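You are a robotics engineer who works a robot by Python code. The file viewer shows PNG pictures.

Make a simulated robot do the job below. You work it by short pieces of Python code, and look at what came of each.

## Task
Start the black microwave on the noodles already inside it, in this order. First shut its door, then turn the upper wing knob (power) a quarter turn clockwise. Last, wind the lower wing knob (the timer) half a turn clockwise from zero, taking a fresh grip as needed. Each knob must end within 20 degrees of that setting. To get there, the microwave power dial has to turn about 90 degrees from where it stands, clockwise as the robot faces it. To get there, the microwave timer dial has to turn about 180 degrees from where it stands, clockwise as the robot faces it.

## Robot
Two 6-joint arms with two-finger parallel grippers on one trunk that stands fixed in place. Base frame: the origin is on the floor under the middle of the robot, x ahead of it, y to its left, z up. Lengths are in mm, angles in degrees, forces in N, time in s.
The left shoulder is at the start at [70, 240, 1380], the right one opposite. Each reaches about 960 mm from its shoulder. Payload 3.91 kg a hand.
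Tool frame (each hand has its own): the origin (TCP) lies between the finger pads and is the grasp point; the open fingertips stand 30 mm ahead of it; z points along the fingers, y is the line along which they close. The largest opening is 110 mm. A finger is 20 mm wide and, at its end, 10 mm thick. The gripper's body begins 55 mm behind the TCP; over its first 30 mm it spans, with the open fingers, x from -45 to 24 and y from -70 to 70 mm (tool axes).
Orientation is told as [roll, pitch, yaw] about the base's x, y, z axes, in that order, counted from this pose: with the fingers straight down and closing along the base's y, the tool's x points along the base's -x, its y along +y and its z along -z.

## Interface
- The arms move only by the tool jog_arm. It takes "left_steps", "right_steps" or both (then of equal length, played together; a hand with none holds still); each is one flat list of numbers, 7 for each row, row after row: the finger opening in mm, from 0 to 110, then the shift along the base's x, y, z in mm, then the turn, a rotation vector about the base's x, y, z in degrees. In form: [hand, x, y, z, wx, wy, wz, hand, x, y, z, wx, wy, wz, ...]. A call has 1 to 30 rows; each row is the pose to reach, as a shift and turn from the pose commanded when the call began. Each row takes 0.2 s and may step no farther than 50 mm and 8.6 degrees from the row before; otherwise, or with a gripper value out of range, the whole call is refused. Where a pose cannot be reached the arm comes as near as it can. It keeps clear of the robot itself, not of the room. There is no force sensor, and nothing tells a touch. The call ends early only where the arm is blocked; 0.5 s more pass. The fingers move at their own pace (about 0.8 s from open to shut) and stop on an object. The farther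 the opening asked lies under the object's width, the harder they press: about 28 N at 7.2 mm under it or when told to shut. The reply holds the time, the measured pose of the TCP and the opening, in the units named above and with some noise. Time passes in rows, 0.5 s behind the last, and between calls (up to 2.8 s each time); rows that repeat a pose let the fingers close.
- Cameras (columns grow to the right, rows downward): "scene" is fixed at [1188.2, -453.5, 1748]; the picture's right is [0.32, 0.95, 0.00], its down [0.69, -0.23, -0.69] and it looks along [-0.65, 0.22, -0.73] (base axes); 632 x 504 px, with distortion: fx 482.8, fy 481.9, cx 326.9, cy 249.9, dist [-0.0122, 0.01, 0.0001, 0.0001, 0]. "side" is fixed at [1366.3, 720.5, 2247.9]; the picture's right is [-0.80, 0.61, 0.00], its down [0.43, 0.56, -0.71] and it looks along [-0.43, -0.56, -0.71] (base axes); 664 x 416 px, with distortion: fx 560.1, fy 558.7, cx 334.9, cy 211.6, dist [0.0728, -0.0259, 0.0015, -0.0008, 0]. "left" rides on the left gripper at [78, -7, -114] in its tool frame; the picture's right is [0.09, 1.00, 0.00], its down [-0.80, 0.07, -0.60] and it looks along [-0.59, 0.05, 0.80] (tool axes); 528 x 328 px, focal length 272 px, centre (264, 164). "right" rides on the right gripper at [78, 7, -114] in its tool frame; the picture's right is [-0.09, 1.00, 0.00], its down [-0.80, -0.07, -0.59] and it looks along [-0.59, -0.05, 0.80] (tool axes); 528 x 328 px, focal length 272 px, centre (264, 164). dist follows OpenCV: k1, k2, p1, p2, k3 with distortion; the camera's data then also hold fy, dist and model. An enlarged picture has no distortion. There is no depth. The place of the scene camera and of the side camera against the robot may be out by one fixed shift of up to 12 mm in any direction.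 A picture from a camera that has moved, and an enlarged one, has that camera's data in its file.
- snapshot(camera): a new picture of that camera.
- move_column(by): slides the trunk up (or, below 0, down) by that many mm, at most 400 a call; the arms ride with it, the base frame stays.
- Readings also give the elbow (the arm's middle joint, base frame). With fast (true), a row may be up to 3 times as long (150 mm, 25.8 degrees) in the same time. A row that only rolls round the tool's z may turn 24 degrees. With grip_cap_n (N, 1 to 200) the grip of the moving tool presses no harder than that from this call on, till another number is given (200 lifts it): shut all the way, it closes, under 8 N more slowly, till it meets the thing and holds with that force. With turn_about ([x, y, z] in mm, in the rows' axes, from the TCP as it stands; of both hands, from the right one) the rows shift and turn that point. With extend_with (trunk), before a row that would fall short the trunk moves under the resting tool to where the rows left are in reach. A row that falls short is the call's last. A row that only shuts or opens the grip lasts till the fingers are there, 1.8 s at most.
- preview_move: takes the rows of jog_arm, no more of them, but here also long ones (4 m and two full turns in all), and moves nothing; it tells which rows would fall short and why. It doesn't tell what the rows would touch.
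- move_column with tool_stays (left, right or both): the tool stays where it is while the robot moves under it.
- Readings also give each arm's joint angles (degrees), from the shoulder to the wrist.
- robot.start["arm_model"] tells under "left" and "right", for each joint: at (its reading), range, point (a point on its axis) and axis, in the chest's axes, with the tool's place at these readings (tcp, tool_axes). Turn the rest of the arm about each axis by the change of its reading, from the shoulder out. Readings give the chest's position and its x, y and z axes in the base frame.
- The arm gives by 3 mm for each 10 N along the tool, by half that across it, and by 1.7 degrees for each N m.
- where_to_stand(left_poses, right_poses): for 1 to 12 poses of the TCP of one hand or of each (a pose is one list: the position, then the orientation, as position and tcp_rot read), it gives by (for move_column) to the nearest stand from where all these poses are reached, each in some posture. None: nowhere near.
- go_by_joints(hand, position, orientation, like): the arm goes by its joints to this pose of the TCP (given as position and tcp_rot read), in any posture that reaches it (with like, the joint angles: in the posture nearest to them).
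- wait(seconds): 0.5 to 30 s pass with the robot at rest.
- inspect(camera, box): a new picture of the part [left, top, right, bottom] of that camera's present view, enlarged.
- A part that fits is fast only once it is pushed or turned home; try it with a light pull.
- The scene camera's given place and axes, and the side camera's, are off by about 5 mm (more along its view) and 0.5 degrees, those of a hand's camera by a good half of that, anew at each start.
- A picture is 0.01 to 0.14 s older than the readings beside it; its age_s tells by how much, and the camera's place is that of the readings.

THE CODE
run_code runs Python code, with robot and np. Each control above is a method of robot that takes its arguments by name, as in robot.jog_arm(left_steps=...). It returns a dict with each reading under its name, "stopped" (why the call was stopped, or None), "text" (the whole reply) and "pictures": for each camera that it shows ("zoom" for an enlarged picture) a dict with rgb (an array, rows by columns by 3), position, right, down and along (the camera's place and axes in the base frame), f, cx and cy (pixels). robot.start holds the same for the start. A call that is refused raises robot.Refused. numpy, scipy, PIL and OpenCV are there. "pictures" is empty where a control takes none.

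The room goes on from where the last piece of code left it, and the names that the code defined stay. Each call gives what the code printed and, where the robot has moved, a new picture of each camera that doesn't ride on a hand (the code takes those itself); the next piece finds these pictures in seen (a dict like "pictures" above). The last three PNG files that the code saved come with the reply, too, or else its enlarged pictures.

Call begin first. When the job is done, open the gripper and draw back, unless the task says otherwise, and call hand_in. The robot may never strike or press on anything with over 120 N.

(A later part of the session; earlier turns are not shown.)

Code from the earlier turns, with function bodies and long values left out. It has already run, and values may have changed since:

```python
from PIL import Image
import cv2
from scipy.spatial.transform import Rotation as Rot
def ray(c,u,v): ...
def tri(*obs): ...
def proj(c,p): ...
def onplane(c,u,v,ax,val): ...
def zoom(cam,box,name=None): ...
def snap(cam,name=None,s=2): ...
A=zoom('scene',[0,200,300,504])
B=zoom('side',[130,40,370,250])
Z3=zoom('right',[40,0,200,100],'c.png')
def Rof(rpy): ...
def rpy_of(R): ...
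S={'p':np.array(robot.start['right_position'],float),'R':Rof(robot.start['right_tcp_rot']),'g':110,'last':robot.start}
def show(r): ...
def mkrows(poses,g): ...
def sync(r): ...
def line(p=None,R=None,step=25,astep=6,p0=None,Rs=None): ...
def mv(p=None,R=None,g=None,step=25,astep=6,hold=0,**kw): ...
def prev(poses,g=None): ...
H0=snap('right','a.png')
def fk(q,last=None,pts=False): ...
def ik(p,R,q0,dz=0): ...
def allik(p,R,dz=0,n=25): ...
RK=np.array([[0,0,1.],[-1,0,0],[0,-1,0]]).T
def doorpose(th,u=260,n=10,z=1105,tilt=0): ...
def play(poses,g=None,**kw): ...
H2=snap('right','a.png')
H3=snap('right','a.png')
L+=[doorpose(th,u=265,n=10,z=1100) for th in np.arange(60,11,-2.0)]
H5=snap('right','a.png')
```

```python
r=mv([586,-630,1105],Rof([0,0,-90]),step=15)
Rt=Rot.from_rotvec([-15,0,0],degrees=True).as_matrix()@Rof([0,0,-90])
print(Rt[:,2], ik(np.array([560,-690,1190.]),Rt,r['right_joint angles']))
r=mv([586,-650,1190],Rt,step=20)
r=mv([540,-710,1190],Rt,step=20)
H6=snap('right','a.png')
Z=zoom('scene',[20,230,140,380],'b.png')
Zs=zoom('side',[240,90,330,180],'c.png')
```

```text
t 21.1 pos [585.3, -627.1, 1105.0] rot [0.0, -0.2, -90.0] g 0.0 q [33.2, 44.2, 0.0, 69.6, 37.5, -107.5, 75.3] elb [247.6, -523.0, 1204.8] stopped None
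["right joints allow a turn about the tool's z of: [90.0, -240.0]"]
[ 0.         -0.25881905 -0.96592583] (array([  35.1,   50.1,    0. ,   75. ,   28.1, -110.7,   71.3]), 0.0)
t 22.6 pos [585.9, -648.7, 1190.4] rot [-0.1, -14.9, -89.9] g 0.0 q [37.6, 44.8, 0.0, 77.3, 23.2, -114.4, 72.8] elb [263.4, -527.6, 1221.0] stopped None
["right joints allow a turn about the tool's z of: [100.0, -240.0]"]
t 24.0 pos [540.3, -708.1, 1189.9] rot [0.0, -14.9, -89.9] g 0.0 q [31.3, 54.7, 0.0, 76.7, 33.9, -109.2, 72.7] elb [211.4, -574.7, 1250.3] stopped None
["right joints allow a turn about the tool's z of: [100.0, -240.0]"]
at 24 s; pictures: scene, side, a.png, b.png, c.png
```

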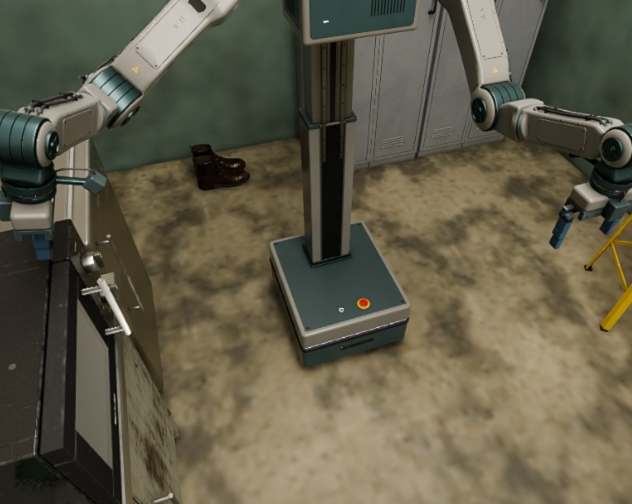

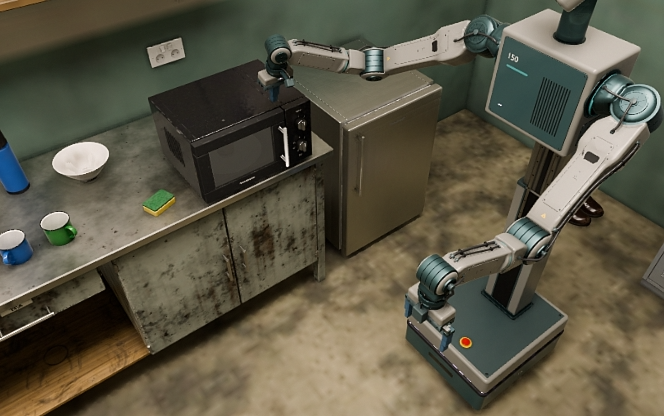

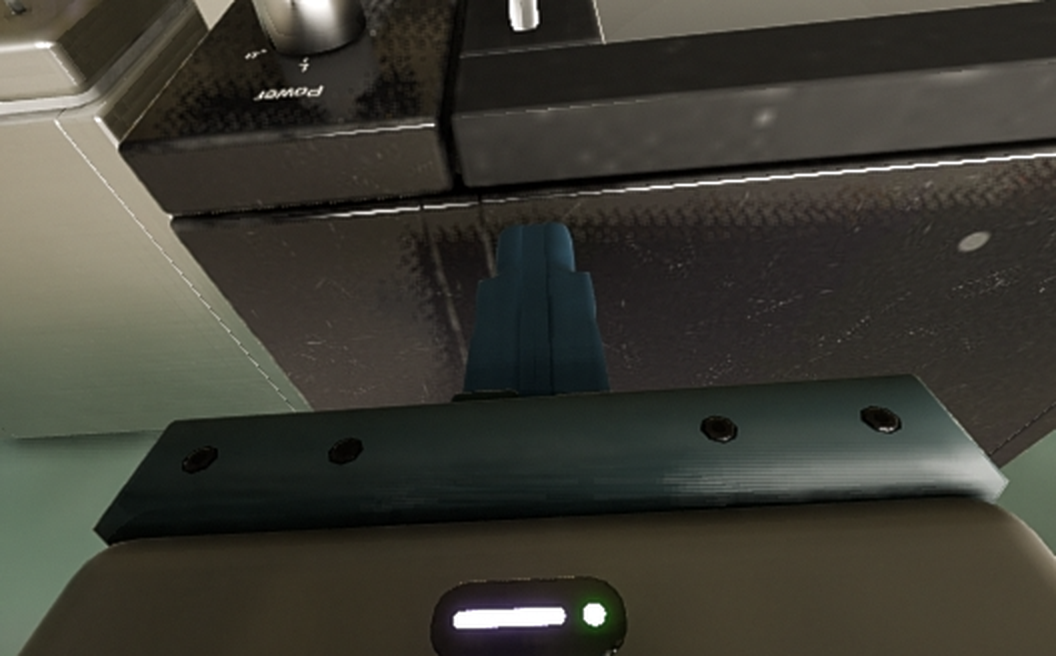

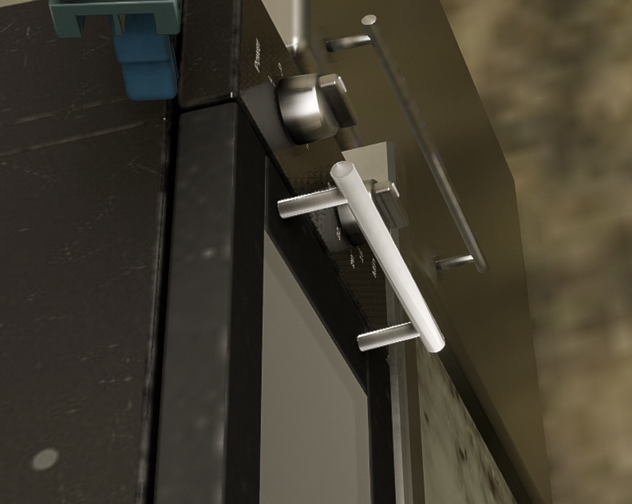

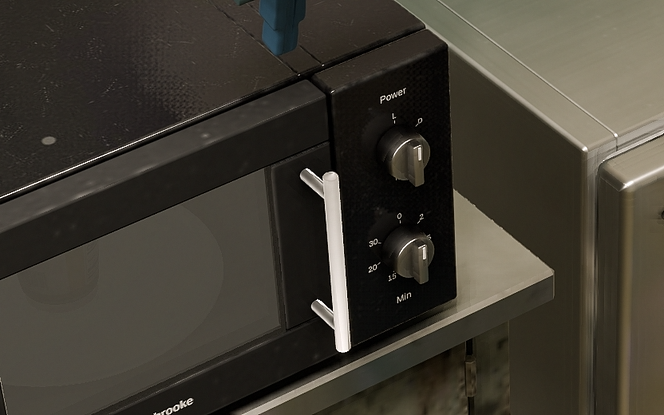

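```python
print('fridge handle top',tri((A,183,61),(B,553,192)),'door corner',tri((A,150,75),(B,524,179)),'counter corner',tri((A,191,121),(B,495,214)))
sc=robot.start['pictures']['scene'];sd=robot.start['pictures']['side']
zt=tri((A,150,75),(B,524,179))[0][2]
print('fridge far corner',onplane(sd,442,87,2,zt),onplane(sc,88,133,2,zt))
# knob wing tops from hand views
print('up wing top front',tri((H5,124/2,249/2),(H0,236/2,64/2)),'low',tri((H5,251/2,147/2),(H0,304/2,32/2)))
print('L mark',tri((H5,166/2,342/2),(H6,305/2,62/2)),tri((H5,166/2,342/2),(Z3,155,115)))
q0=np.array(S['last']['right_joint angles'])
q=q0
P1=(np.array([540,-600,1190.]),Rt)
P2=(np.array([500,-540,1100.]),RK)
for p,R in line(*P1,step=40)+line(*P2,p0=P1[0],Rs=P1[1],astep=15):
    q,e=ik(p,R,q);print(np.round(p),np.round(R[:,2],2),np.round(R[:,0],2),q,e,np.round(fk(q,pts=True)[2][3]))
```

```text
fridge handle top (array([ 118.4, -718.1,  805.2]), [7.6, 7.6]) door corner (array([ 164.5, -761.1,  833.2]), [6.3, 6.3]) counter corner (array([ 285.3, -703.2,  833.4]), [6.0, 6.0])
fridge far corner [-375.86820501 -755.21578188  833.2       ] [-403.030379   -767.87636282  833.2       ]
up wing top front (array([ 458.6, -660.5, 1062. ]), [0.5, 0.5]) low (array([ 457.8, -659.8,  962.1]), [1.8, 1.8])
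L mark (array([ 458.6, -693.8, 1068.8]), [0.4, 0.4]) (array([ 458. , -692. , 1067.4]), [1.9, 1.9])
[ 540. -673. 1190.] [-0.   -0.26 -0.97] [-0.    0.97 -0.26] [  30.    52.7    0.    81.5   33.2 -111.9   76.2] 0.0 [ 212. -566. 1235.]
[ 540. -637. 1190.] [-0.   -0.26 -0.97] [-0.    0.97 -0.26] [  28.8   50.7    0.    86.9   32.9 -115.    80. ] 0.6 [ 213. -557. 1222.]
[ 540. -600. 1190.] [-0.   -0.26 -0.97] [-0.    0.97 -0.26] [  26.3   49.8    0.    93.    34.6 -115.    84.8] 9.4 [ 206. -553. 1212.]
[ 537. -595. 1182.] [-0.16 -0.27 -0.95] [-0.21  0.95 -0.24] [  25.    49.5    0.    92.6   34.2 -115.    73. ] 33.6 [ 201. -552. 1207.]
[ 533. -590. 1175.] [-0.3  -0.31 -0.9 ] [-0.4   0.9  -0.17] [  23.6   48.4    0.    92.6   30.6 -115.    59.9] 57.2 [ 198. -547. 1199.]
[ 530. -585. 1168.] [-0.43 -0.37 -0.82] [-0.56  0.82 -0.07] [  23.3   44.3    0.    91.9   18.5 -115.    42.2] 78.5 [ 205. -526. 1179.]
[ 527. -580. 1160.] [-0.53 -0.44 -0.72] [-0.69  0.72  0.06] [  29.3   28.1    0.    81.8  -28.5 -115.     8.3] 84.9 [ 265. -433. 1135.]
[ 523. -575. 1152.] [-0.59 -0.53 -0.61] [-0.77  0.61  0.21] [  29.    23.9    0.    79.5  -44.1 -115.   -10.5] 76.9 [ 270. -406. 1122.]
[ 520. -570. 1145.] [-0.61 -0.63 -0.48] [-0.79  0.48  0.37] [  27.6   21.4    0.    79.   -54.1 -115.   -26.6] 62.4 [ 265. -390. 1111.]
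[ 517. -565. 1138.] [-0.59 -0.73 -0.36] [-0.77  0.36  0.53] [  25.9   19.7    0.    79.1  -61.4 -115.   -41. ] 43.4 [ 257. -378. 1102.]
[ 513. -560. 1130.] [-0.53 -0.81 -0.24] [-0.69  0.24  0.69] [  24.3   18.4    0.    79.5  -66.6 -115.   -54.1] 21.1 [ 249. -369. 1094.]
[ 510. -555. 1122.] [-0.43 -0.89 -0.14] [-0.56  0.14  0.82] [  22.3   17.3    0.    80.5  -70.5 -114.   -66.4] 0.0 [ 237. -362. 1086.]
[ 507. -550. 1115.] [-0.3  -0.95 -0.06] [-0.4   0.06  0.92] [  17.6   16.1    0.    84.2  -74.  -106.5  -78.1] 0.0 [ 209. -354. 1071.]
[ 503. -545. 1108.] [-0.16 -0.99 -0.02] [-0.21  0.02  0.98] [ 12.6  15.5   0.   88.6 -75.4 -98.7 -89.4] 0.0 [ 176. -350. 1059.]
[ 500. -540. 1100.] [-0. -1. -0.] [-0. -0.  1.] [   7.6   15.6    0.    93.3  -74.5  -90.9 -100.8] 0.0 [ 142. -350. 1052.]
at 24 s; pictures: none, as the robot has not moved
```

```python
def roll(R,a): return R@Rot.from_rotvec([0,0,a],degrees=True).as_matrix()
def tilt(a): return Rot.from_rotvec([-a,0,0],degrees=True).as_matrix()@Rof([0,0,-90])
L=line([540,-640,1190],tilt(30),step=25,astep=5)
L+=line([490,-560,1120],tilt(90),p0=L[-1][0],Rs=L[-1][1],astep=6)
L2=[(L[-1][0],roll(tilt(90),-a)) for a in range(15,181,15)]
q=np.array(S['last']['right_joint angles'])
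for p,R in (L+L2)[::2]:
    q,e=ik(p,R,q);print(np.round(p),np.round(R[:,2],2),q,e,np.round(fk(q,pts=True)[2][3]))
r=prev(L+L2)
```

```text
[ 540. -687. 1190.] [-0.   -0.34 -0.94] [  29.5   52.4    0.    81.8   28.  -110.3   74.7] 0.0 [ 211. -565. 1232.]
[ 540. -640. 1190.] [-0.   -0.5  -0.87] [  26.8   46.6    0.    91.7   13.9 -114.6   76.3] 0.0 [ 215. -538. 1198.]
[ 530. -624. 1176.] [-0.   -0.67 -0.74] [  22.    41.9    0.    97.2   -2.4 -113.4   74.5] 0.0 [ 203. -514. 1165.]
[ 520. -608. 1162.] [-0.   -0.81 -0.59] [  17.7   36.     0.   100.4  -20.3 -110.1   71.9] 0.0 [ 190. -481. 1130.]
[ 510. -592. 1148.] [-0.   -0.91 -0.41] [  13.5   29.8    0.   101.3  -38.1 -104.4   70.6] 0.0 [ 173. -444. 1099.]
[ 500. -576. 1134.] [-0.   -0.98 -0.21] [  9.8  24.1   0.   99.9 -54.8 -97.8  72.4] 0.0 [ 154. -407. 1075.]
[ 490. -560. 1120.] [-0. -1. -0.] [  6.6  19.5   0.   96.6 -70.6 -92.2  77.2] 0.0 [ 135. -377. 1059.]
[ 490. -560. 1120.] [ 0. -1. -0.] [  6.6  19.5   0.   96.6 -70.6 -92.2  47.2] 0.0 [ 135. -377. 1059.]
[ 490. -560. 1120.] [ 0. -1. -0.] [  6.6  19.5   0.   96.6 -70.6 -92.2  17.2] 0.0 [ 135. -377. 1059.]
[ 490. -560. 1120.] [ 0. -1. -0.] [  6.6  19.5   0.   96.6 -70.6 -92.2 -12.8] 0.0 [ 135. -377. 1059.]
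[ 490. -560. 1120.] [ 0. -1. -0.] [  6.6  19.5   0.   96.6 -70.6 -92.2 -42.8] 0.0 [ 135. -377. 1059.]
[ 490. -560. 1120.] [ 0. -1. -0.] [  6.6  19.5   0.   96.6 -70.6 -92.2 -72.8] 0.0 [ 135. -377. 1059.]
[ 490. -560. 1120.] [ 0. -1. -0.] [   6.6   19.5    0.    96.6  -70.6  -92.2 -102.8] 0.0 [ 135. -377. 1059.]
every row is in reach
at 24 s; pictures: scene, side
```

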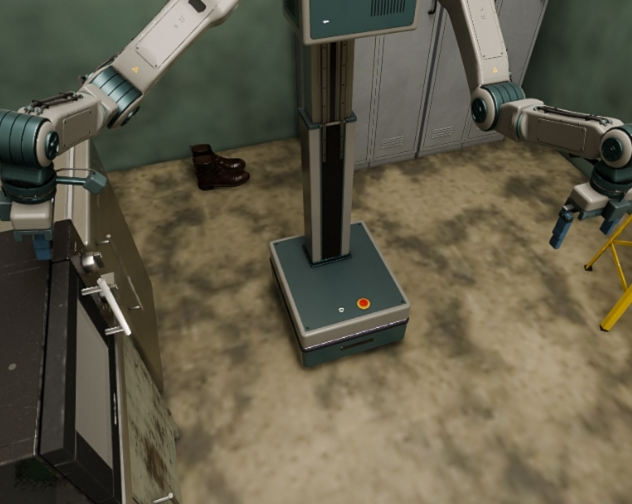

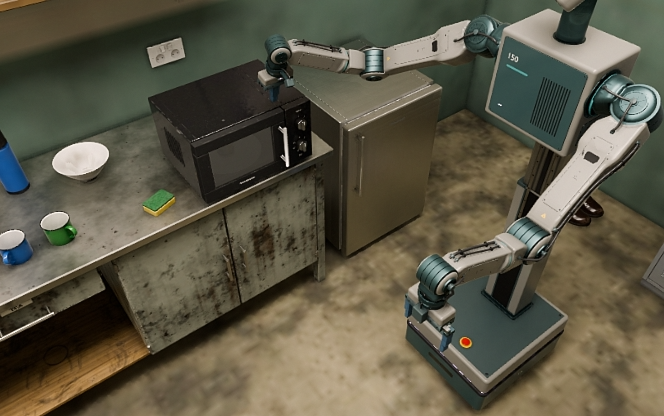

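```python
r=play(L)
if not S['bad']: r=play(L2)
if not S['bad']:
    r=mv([458,-560,1043],RK,g=40)
    H7=snap('right','a.png')
```

```text
t 27.3 pos [490.3, -559.4, 1120.2] rot [27.6, -89.8, -117.7] g 0.0 q [6.4, 19.6, 0.0, 97.5, -70.4, -92.6, 76.7] elb [133.1, -378.4, 1059.7] stopped None
["right joints allow a turn about the tool's z of: [90.0, -250.0]"]
t 30.4 pos [489.8, -560.1, 1120.3] rot [-44.2, 89.9, 45.5] g 0.0 q [6.4, 19.7, 0.0, 97.4, -70.5, -92.7, -103.1] elb [133.1, -378.4, 1059.7] stopped None
["right joints allow a turn about the tool's z of: [270.0, -70.0]"]
t 32.4 pos [457.7, -560.1, 1045.9] rot [-24.1, 89.8, 65.5] g 40.2 q [0.8, 18.0, 0.0, 91.8, -71.9, -90.8, -92.3] elb [95.0, -366.6, 1050.8] stopped None
["right joints allow a turn about the tool's z of: [260.0, -80.0]"]
at 32 s; pictures: scene, side, a.png
```

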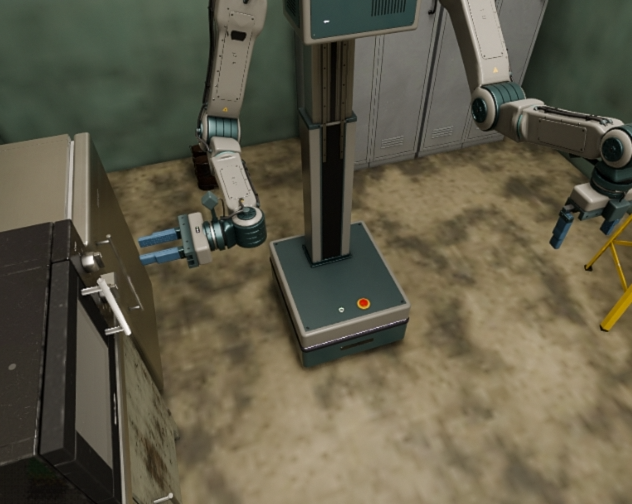

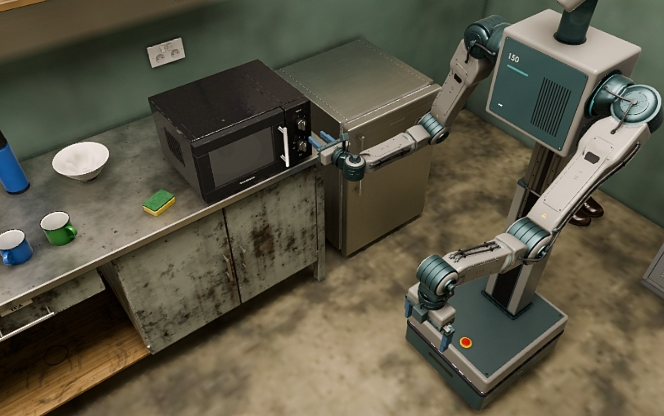

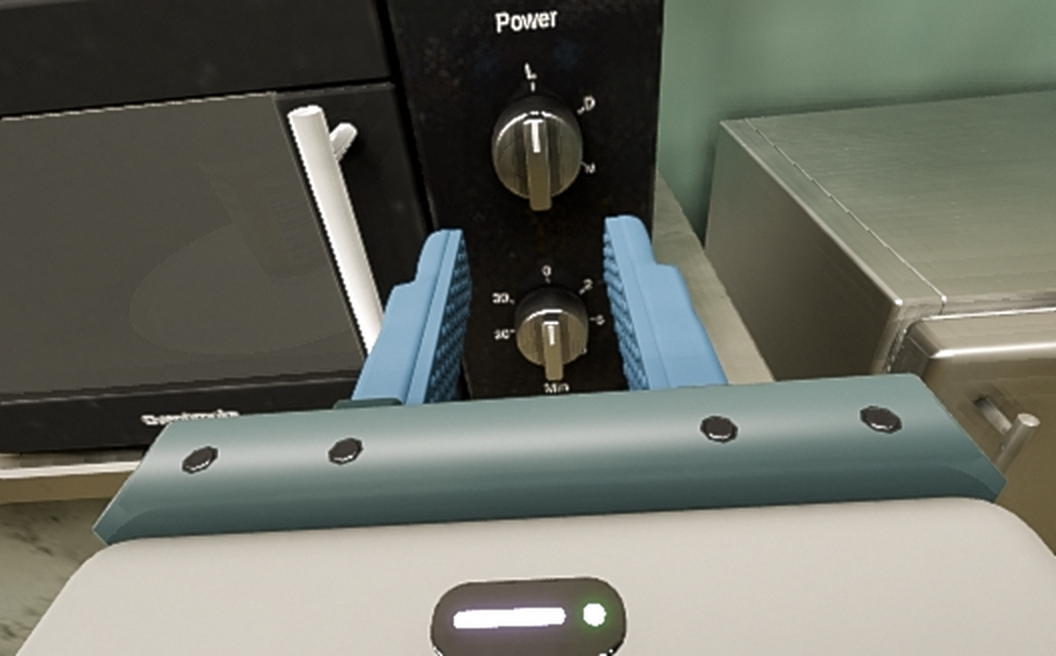

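```python
def zoom_at(P,half=45,name=None):
    c=robot.snapshot(camera='right')['pictures']['right'];u,v=proj(c,P)
    hw=half*528/328
    l=int(np.clip(u-hw,0,528-2*hw));t=int(np.clip(v-half,0,328-2*half))
    z=zoom('right',[l,t,int(l+2*hw),int(t+2*half)])
    if name:
        im=Image.fromarray(z['rgb']);im.resize((im.width*2,im.height*2),Image.LANCZOS).save(name)
    return z
KU=np.array([458,-670,1043.]);KL=np.array([458,-670,943.])
r=mv([458,-590,1040],g=70,hold=2)
U1=zoom_at(KU,45,'a.png');L1=zoom_at(KL,45)
r=mv([400,-590,1030],hold=1)
U2=zoom_at(KU,45,'b.png');L2z=zoom_at(KL,45)
r=mv([500,-580,1030],hold=1)
U3=zoom_at(KU,45,'c.png');L3=zoom_at(KL,45)
```

```text
t 33.5 pos [457.6, -589.6, 1042.4] rot [-4.6, 89.8, 85.0] g 70.0 q [0.9, 21.6, 0.0, 89.8, -68.3, -90.1, -90.5] elb [96.4, -390.4, 1056.5] stopped None
["right joints allow a turn about the tool's z of: [260.0, -80.0]"]
t 34.8 pos [401.4, -589.0, 1032.7] rot [-7.1, 89.7, 82.7] g 70.0 q [-7.6, 23.8, 0.0, 96.1, -66.1, -92.6, -87.8] elb [41.3, -403.5, 1067.3] stopped None
["right joints allow a turn about the tool's z of: [260.0, -80.0]"]
t 36.5 pos [502.0, -579.7, 1032.2] rot [-16.4, 89.8, 73.4] g 70.0 q [7.4, 18.1, 0.0, 81.8, -72.0, -87.7, -89.4] elb [138.8, -365.7, 1056.2] stopped None
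["right joints allow a turn about the tool's z of: [260.0, -80.0]"]
at 36 s; pictures: scene, side, a.png, b.png, c.png
```

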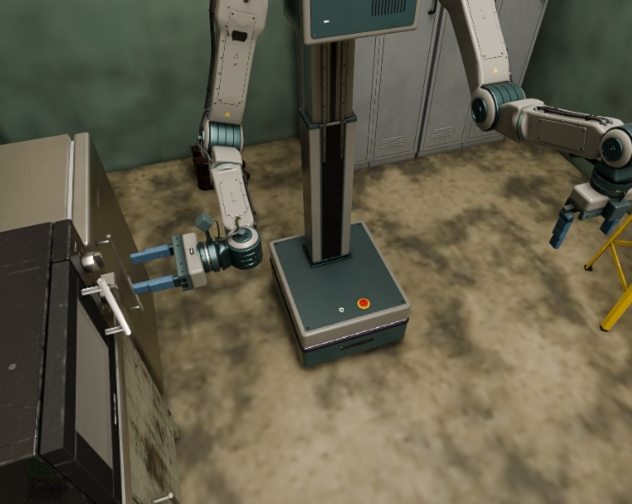

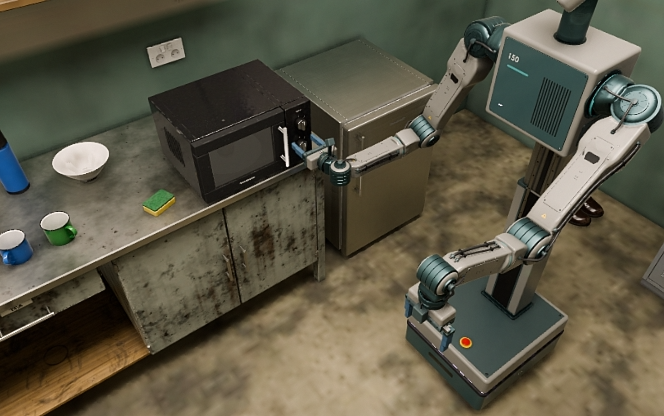

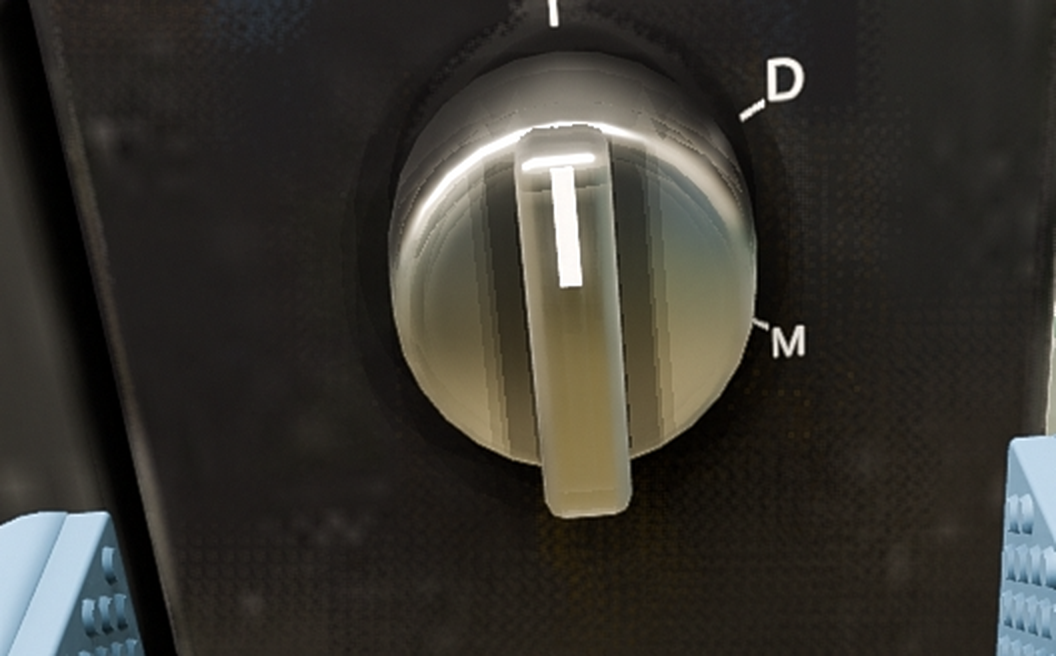

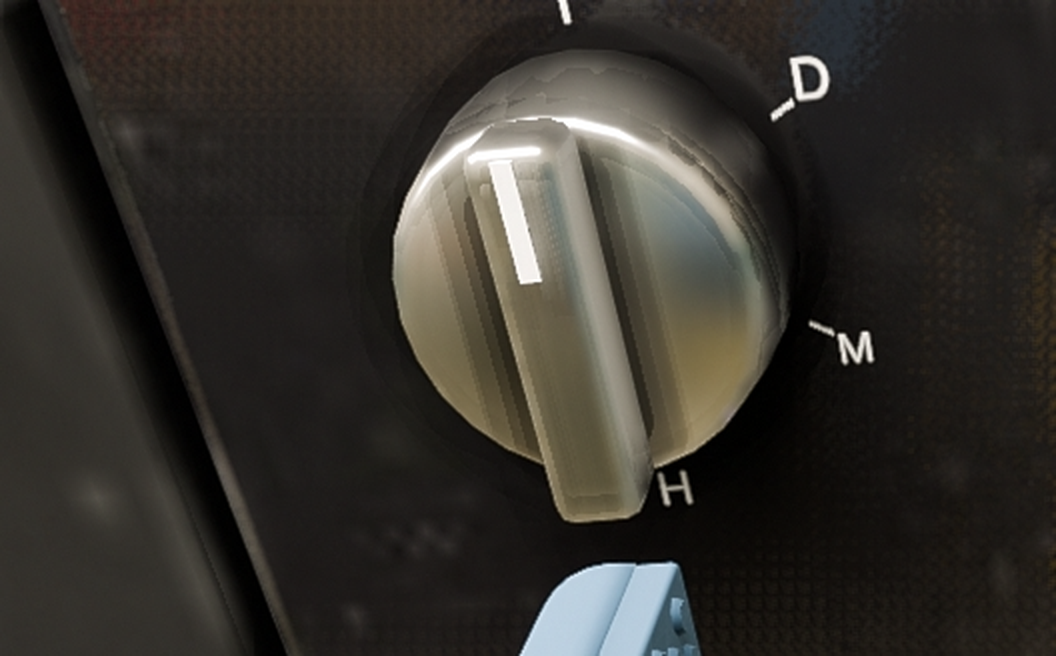

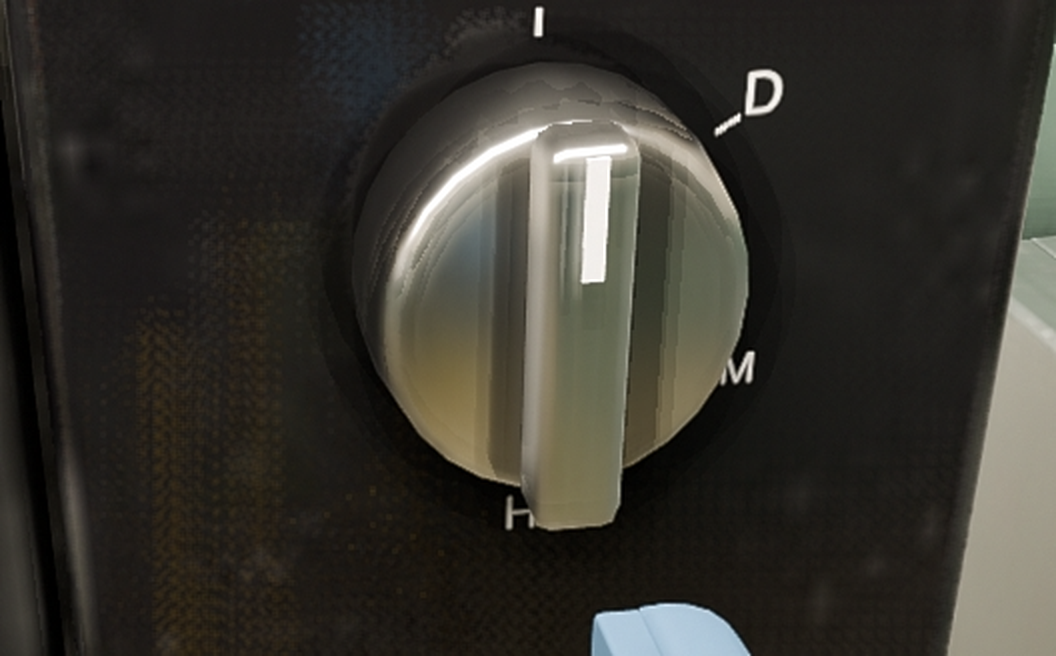

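```python
def T(*o): return tri(*[(c,u/2,v/2) for c,u,v in o])
print('mark top',T((U1,562,167),(U2,500,161),(U3,599,157)))
print('mark bot',T((U1,571,287),(U2,531,283),(U3,593,282)))
print('wing bot',T((U1,590,517),(U2,600,521),(U3,577,528)))
print('L tick bot',T((U1,554,26),(U2,567,23),(U3,539,37)))
print('D tick in',T((U1,741,119),(U2,773,118),(U3,716,133)))
print('wing root top',T((U1,562,125),(U2,533,118),(U3,581,121)))
def save2(z,name):
    im=Image.fromarray(z['rgb']);im.resize((im.width*2,im.height*2),Image.LANCZOS).save(name)
def rect(c,cx,cz,y,half=40,s=8):
    # front view as the robot faces it: right=-x, up=+z
    g=(np.arange(2*half*s)+.5)/s-half
    X,Zz=np.meshgrid(cx-g,cz-g);P=np.stack([X,np.full_like(X,y),Zz],-1)-c['position']
    z=P@c['along'];u=c['cx']+c['f']*(P@c['right'])/z;v=c['cy']+c.get('fy',c['f'])*(P@c['down'])/z
    im=cv2.remap(np.ascontiguousarray(c['rgb']),(u-.5).astype('f4'),(v-.5).astype('f4'),cv2.INTER_CUBIC)
    m=half*s;cv2.line(im,(m,0),(m,2*m),(255,0,0),1);cv2.line(im,(0,m),(2*m,m),(255,0,0),1)
    return im
Image.fromarray(np.hstack([rect(c,458,1043,-670,32,7) for c in (U1,U2,U3)])).save('a.png')
Image.fromarray(np.hstack([rect(c,458,943,-670,32,7) for c in (L1,L2z,L3)])).save('b.png')
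```

```text
mark top (array([ 454.2, -662. , 1061.6]), [0.0, 0.2, 0.3])
mark bot (array([ 454.2, -661.6, 1050.4]), [0.1, 0.3, 0.2])
wing bot (array([ 454.1, -663.4, 1024.8]), [0.1, 0.2, 0.2])
L tick bot (array([ 454.1, -695.6, 1065.8]), [0.1, 0.4, 0.3])
D tick in (array([ 434.6, -696.1, 1054.4]), [0.2, 0.3, 0.2])
wing root top (array([ 453.7, -673.7, 1062.1]), [0.3, 0.4, 0.2])
at 36 s; pictures: a.png, b.png
```

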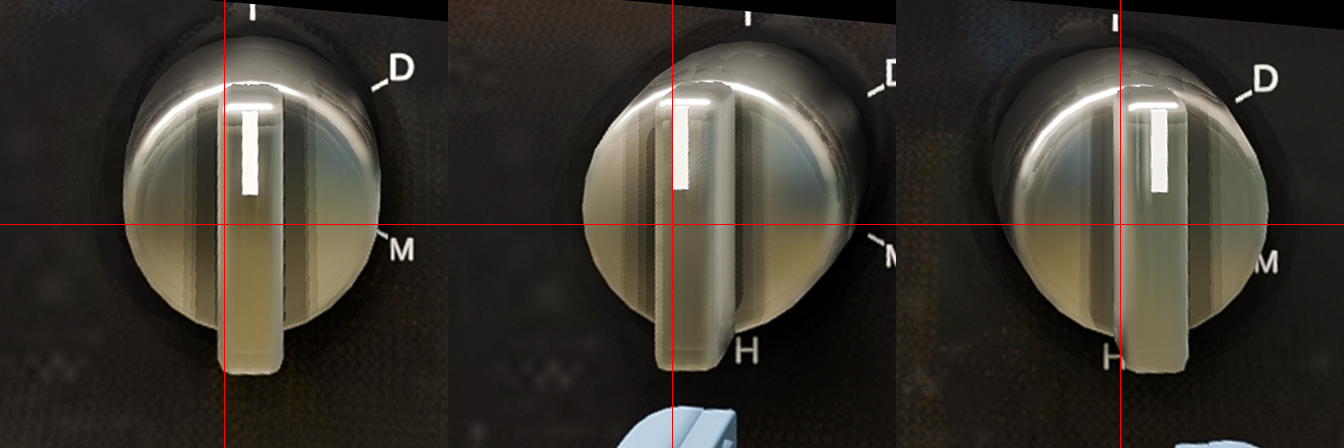

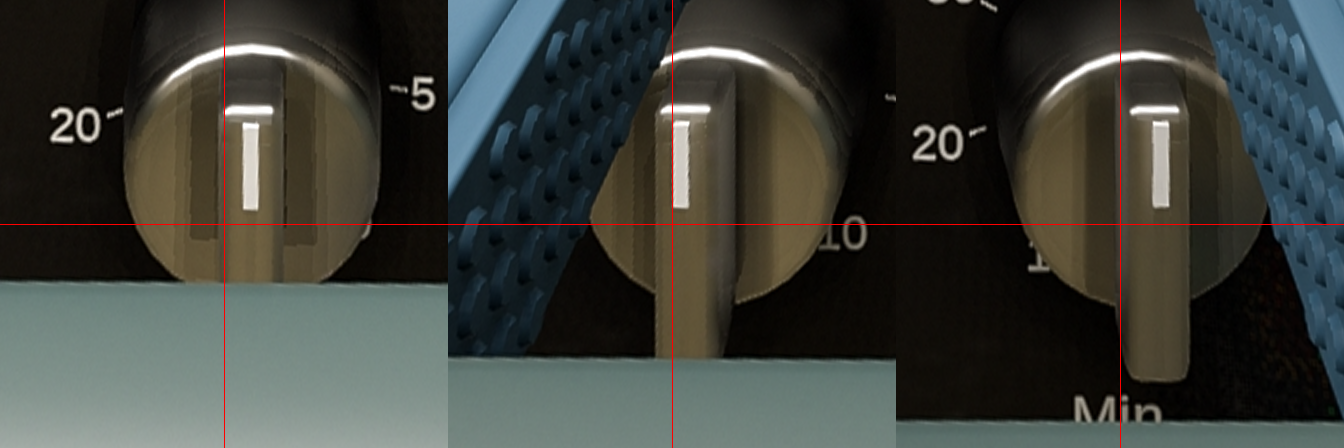

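```python
for nm,uv,P in [('L',(106,513),(10,-35,30)),('R',(1009,438),(10,35,30))]:
    Pw=np.array([457.6,-589.6,1042.4])+Rof([-4.6,89.8,85.0])@np.array(P)
    o,d=ray(U1,uv[0]/2,uv[1]/2);Rm=Rof([-4.6,89.8,85.0]);ot=Rm.T@(o-np.array([457.6,-589.6,1042.4]));dt=Rm.T@d
    print(nm,proj(U1,Pw)*2,uv,'tool pt at z=30',ot+dt*(30-ot[2])/dt[2])
r=mv([455,-590,1041],hold=1)
def rollto(a0,a1,step=15,p=None):
    p=S['p'] if p is None else p
    n=int(np.ceil(abs(a1-a0)/step));return [(p,roll(RK,a0+(a1-a0)*k/n)) for k in range(1,n+1)]
V0=zoom_at(KU,45);r0=robot.wait(seconds=0.5);show(r0)
r=play(rollto(0,90)+rollto(90,90.001));V90=zoom_at(KU,45)
r=play(rollto(90,180)+rollto(180,180.001));V180=zoom_at(KU,45)
r=play(rollto(180,0)+rollto(0,0.001))
Image.fromarray(np.hstack([rect(c,455,1043,-662,32,7) for c in (V0,V90,V180)])).save('a.png')
Image.fromarray(np.hstack([rect(c,455,1043,-696,32,7) for c in (V0,V90,V180)])).save('b.png')
```

```text
L [101.13792888 497.2866132 ] (106, 513) tool pt at z=30 [  8.60101316 -34.91388528  30.        ]
R [988.51374339 426.06160821] (1009, 438) tool pt at z=30 [ 8.85855214 36.63308689 30.        ]
t 37.7 pos [455.9, -589.5, 1041.6] rot [-2.5, 89.8, 87.2] g 70.0 q [0.4, 21.8, 0.0, 90.3, -68.0, -90.3, -90.4] elb [93.1, -391.5, 1058.8] stopped None
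["right joints allow a turn about the tool's z of: [260.0, -80.0]"]
t 38.2 pos [456.1, -589.5, 1041.7] rot [2.7, 89.9, 92.5] g 70.0 q [0.4, 21.8, 0.0, 90.3, -68.0, -90.3, -90.5] elb [93.2, -390.5, 1058.2] stopped None
t 40.2 pos [456.4, -589.6, 1042.0] rot [-90.0, -0.3, -0.1] g 70.0 q [0.4, 21.8, 0.0, 90.2, -68.1, -90.2, -0.3] elb [93.2, -390.5, 1058.2] stopped None
["right joints allow a turn about the tool's z of: [170.0, -170.0]"]
t 42.1 pos [455.4, -589.1, 1041.5] rot [93.0, -89.6, 176.6] g 70.0 q [0.5, 21.7, 0.0, 90.1, -68.4, -90.3, 89.9] elb [93.9, -390.2, 1060.1] stopped None
["right joints allow a turn about the tool's z of: [80.0, -260.0]"]
t 45.2 pos [455.2, -589.2, 1041.6] rot [-6.7, 89.8, 83.5] g 70.0 q [0.2, 21.8, 0.0, 90.5, -68.1, -89.9, -90.5] elb [91.8, -392.1, 1058.6] stopped None
["right joints allow a turn about the tool's z of: [260.0, -80.0]"]
at 45 s; pictures: scene, side, a.png, b.png
```

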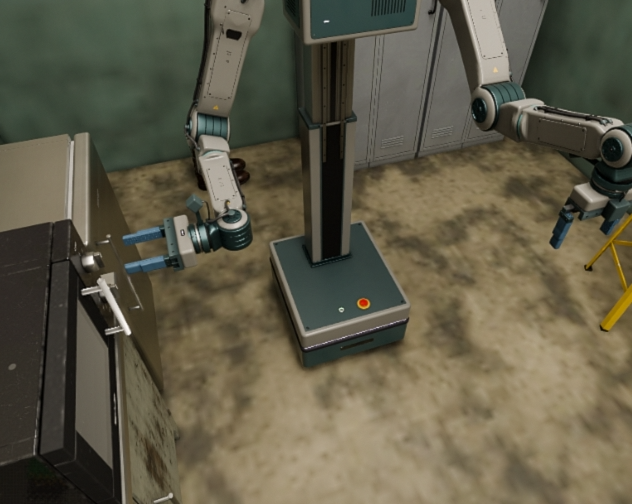

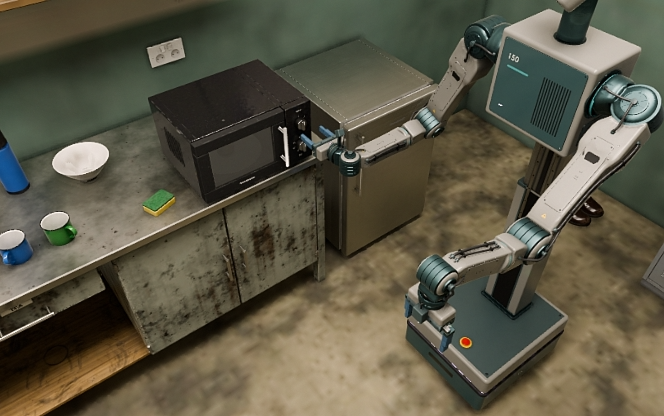

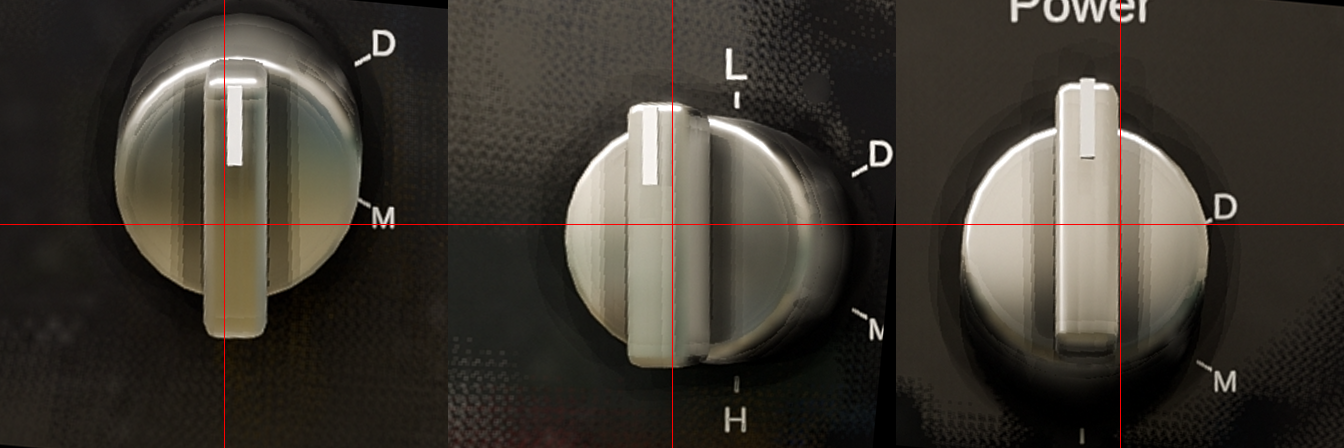

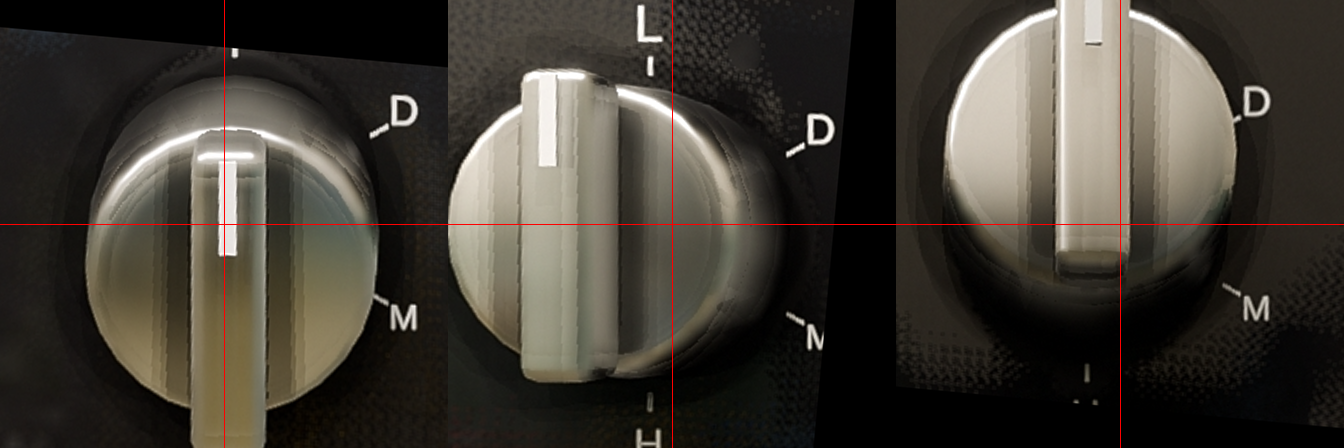

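```python
r=mv([456.2,-615,1044],RK,g=26,step=10,hold=3)
r=mv([456.2,-641,1044],step=5,hold=2)
KU=np.array([456.8,-668,1044.7])
W=zoom_at(KU,55,'a.png')
Z=zoom('scene',[65,235,135,291],'b.png')
Zs=zoom('side',[280,105,340,143],'c.png')
```

```text
t 46.4 pos [456.3, -614.2, 1044.8] rot [17.4, 89.8, 107.3] g 26.2 q [0.7, 24.8, 0.0, 88.9, -65.1, -89.8, -89.6] elb [98.3, -412.3, 1067.6] stopped None
["right joints allow a turn about the tool's z of: [260.0, -80.0]"]
t 48.1 pos [456.8, -639.3, 1042.3] rot [12.3, 89.8, 102.0] g 26.2 q [0.9, 27.6, 0.0, 86.8, -62.3, -88.8, -87.9] elb [97.2, -429.6, 1074.6] stopped None
["right joints allow a turn about the tool's z of: [260.0, -80.0]"]
at 48 s; pictures: scene, side, a.png, b.png, c.png
```

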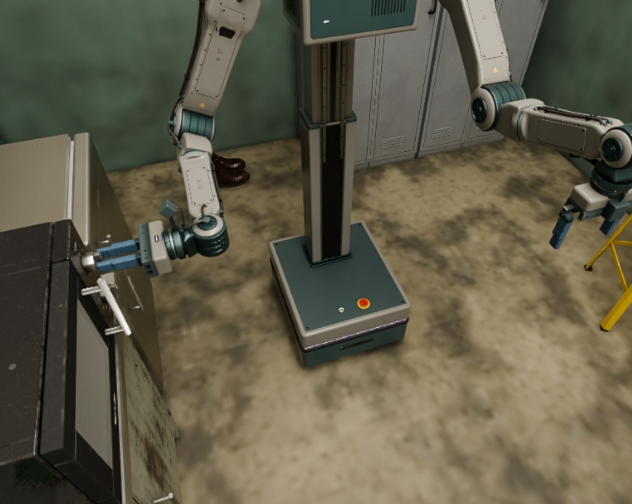

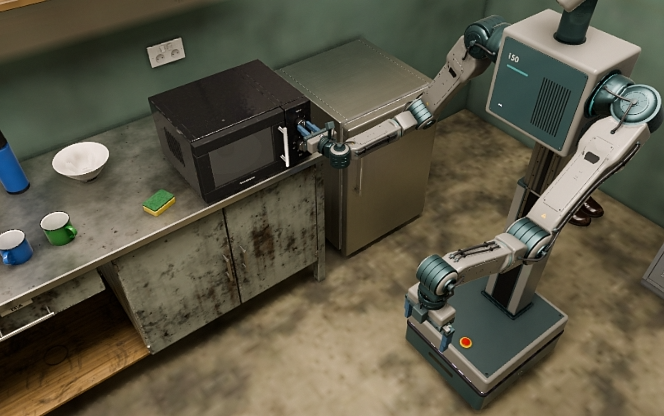

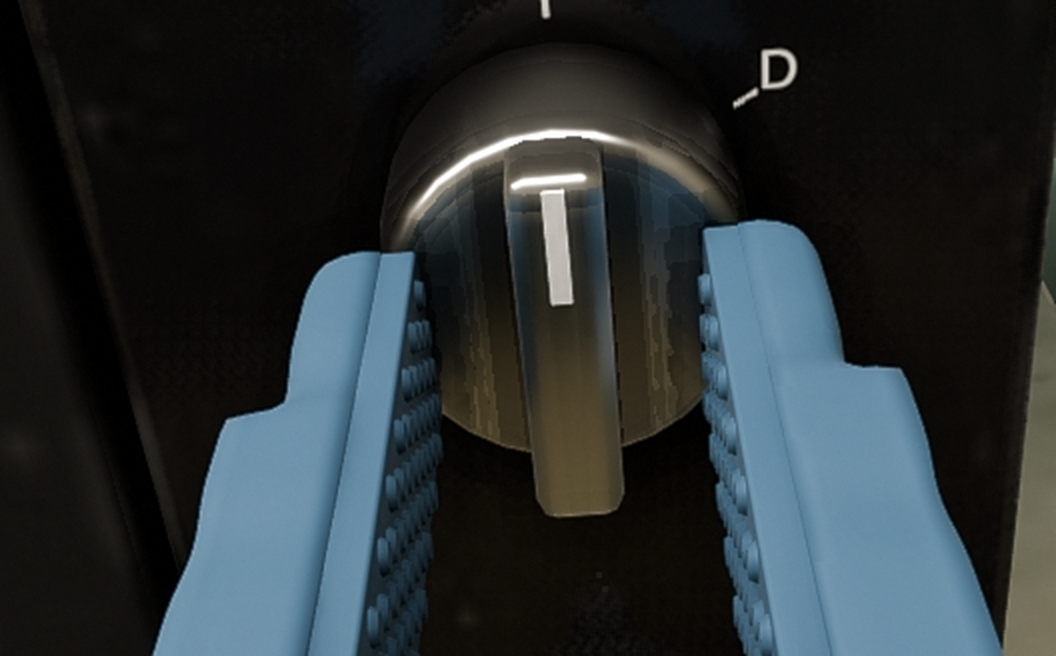

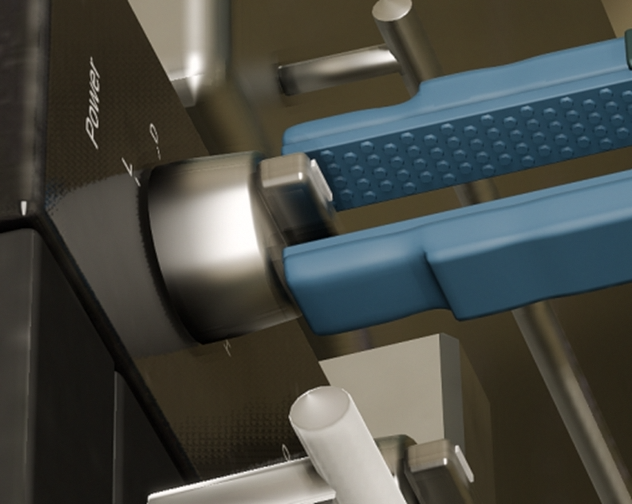

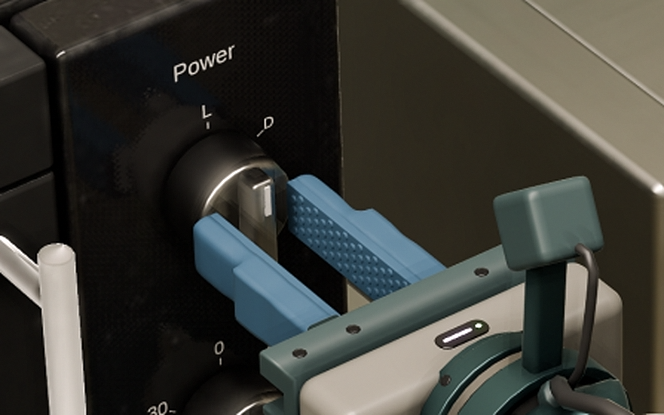

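```python
r=robot.wait(seconds=0.6);show(r);print(r['chest position'])
r=robot.wait(seconds=0.6);show(r);print(r['chest position'])
err=np.array([456.8,-640.8,1044.7])-np.array(r['right_position']);print(err)
r=mv(S['p']+np.clip(err,-3,3),hold=2);print(r['chest position'])
r=mv(g=0,hold=3);print(r['chest position'])
W=zoom_at(KU,55,'a.png')
Z=zoom('scene',[65,235,135,291],'b.png')
```

```text
t 48.7 pos [456.8, -639.4, 1042.4] rot [16.8, 89.8, 106.3] g 26.2 q [0.9, 27.6, 0.0, 86.8, -62.3, -88.8, -87.9] elb [97.2, -429.6, 1074.6] stopped None
[4.0, -2.6, 1439.3]
t 49.3 pos [456.8, -639.4, 1042.5] rot [16.9, 89.8, 106.7] g 26.2 q [0.9, 27.6, 0.0, 86.8, -62.3, -88.8, -87.9] elb [97.2, -429.6, 1074.6] stopped None
[4.0, -2.5, 1439.3]
[ 0.  -1.4  2.2]
t 50.0 pos [455.9, -640.7, 1045.8] rot [13.7, 89.8, 103.6] g 26.2 q [0.9, 27.9, 0.0, 87.0, -61.9, -88.8, -88.1] elb [94.0, -433.3, 1077.1] stopped None
["right joints allow a turn about the tool's z of: [260.0, -80.0]"]
[4.0, -2.6, 1439.3]
t 51.4 pos [457.1, -641.4, 1046.4] rot [-71.0, 89.5, 18.7] g 9.2 q [0.9, 27.9, 0.0, 86.9, -62.0, -88.8, -87.7] elb [94.0, -431.1, 1079.1] stopped None
["right joints allow a turn about the tool's z of: [260.0, -80.0]"]
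[3.3, -1.1, 1439.1]
at 51 s; pictures: scene, side, a.png, b.png
```

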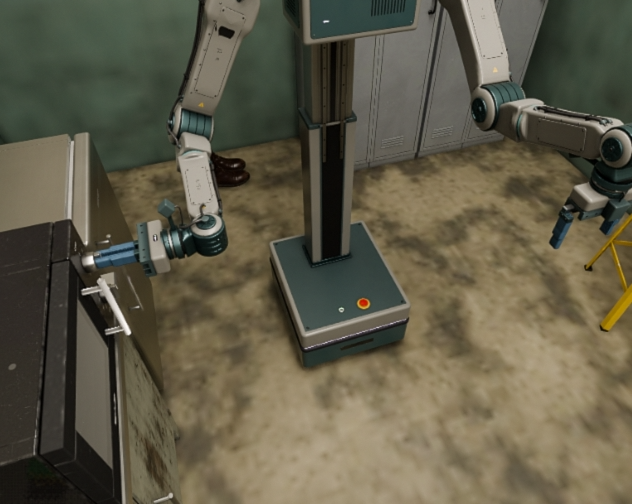

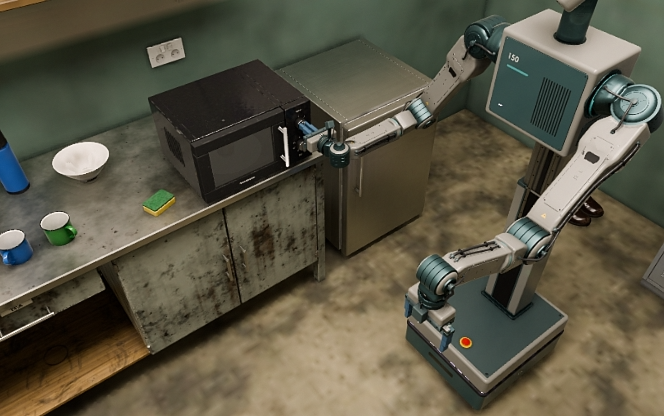

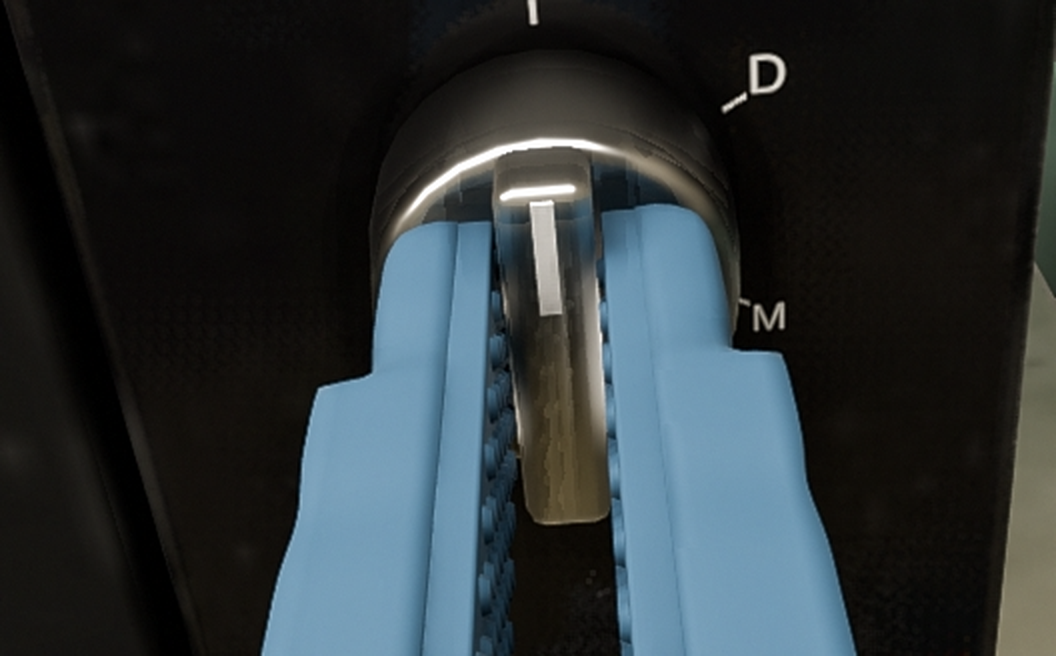

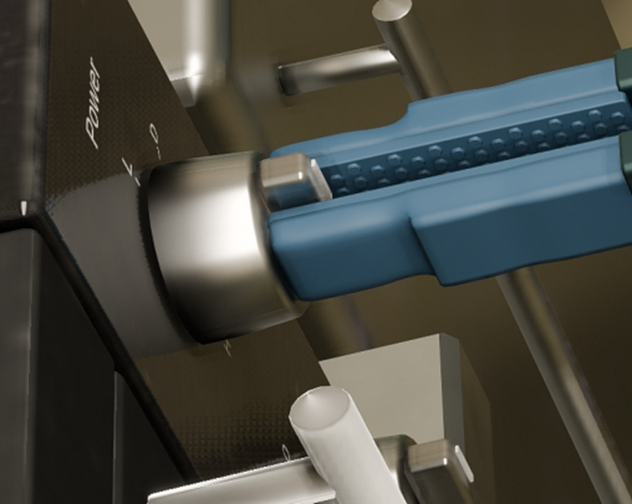

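```python
p=S['p']+[0,0,-1.2]
r=play(rollto(0,45,5,p))
W1=zoom_at(KU,55)
if not S['bad'] and r['right_gripper_width']<11.5:
    r=play(rollto(45,90,5,p)+rollto(90,90.001,5,p))
W2=zoom_at(KU,55,'b.png')
Image.fromarray(np.hstack([rect(c,456.8,1044.7,-662,32,7) for c in (W,W1,W2)])).save('a.png')
Zs=zoom('side',[280,105,340,143],'c.png')
```

```text
t 53.8 pos [455.4, -641.2, 1046.6] rot [-89.7, 44.7, 0.2] g 9.2 q [0.7, 28.1, 0.0, 87.0, -61.8, -88.6, -42.6] elb [91.2, -432.9, 1079.8] stopped None
["right joints allow a turn about the tool's z of: [210.0, -130.0]"]
t 56.1 pos [454.2, -642.4, 1045.1] rot [-89.8, -0.2, 0.1] g 9.2 q [0.5, 28.0, 0.0, 87.1, -61.9, -88.5, 2.3] elb [95.0, -434.2, 1079.0] stopped None
["right joints allow a turn about the tool's z of: [170.0, -170.0]"]
at 56 s; pictures: scene, side, b.png, a.png, c.png
```

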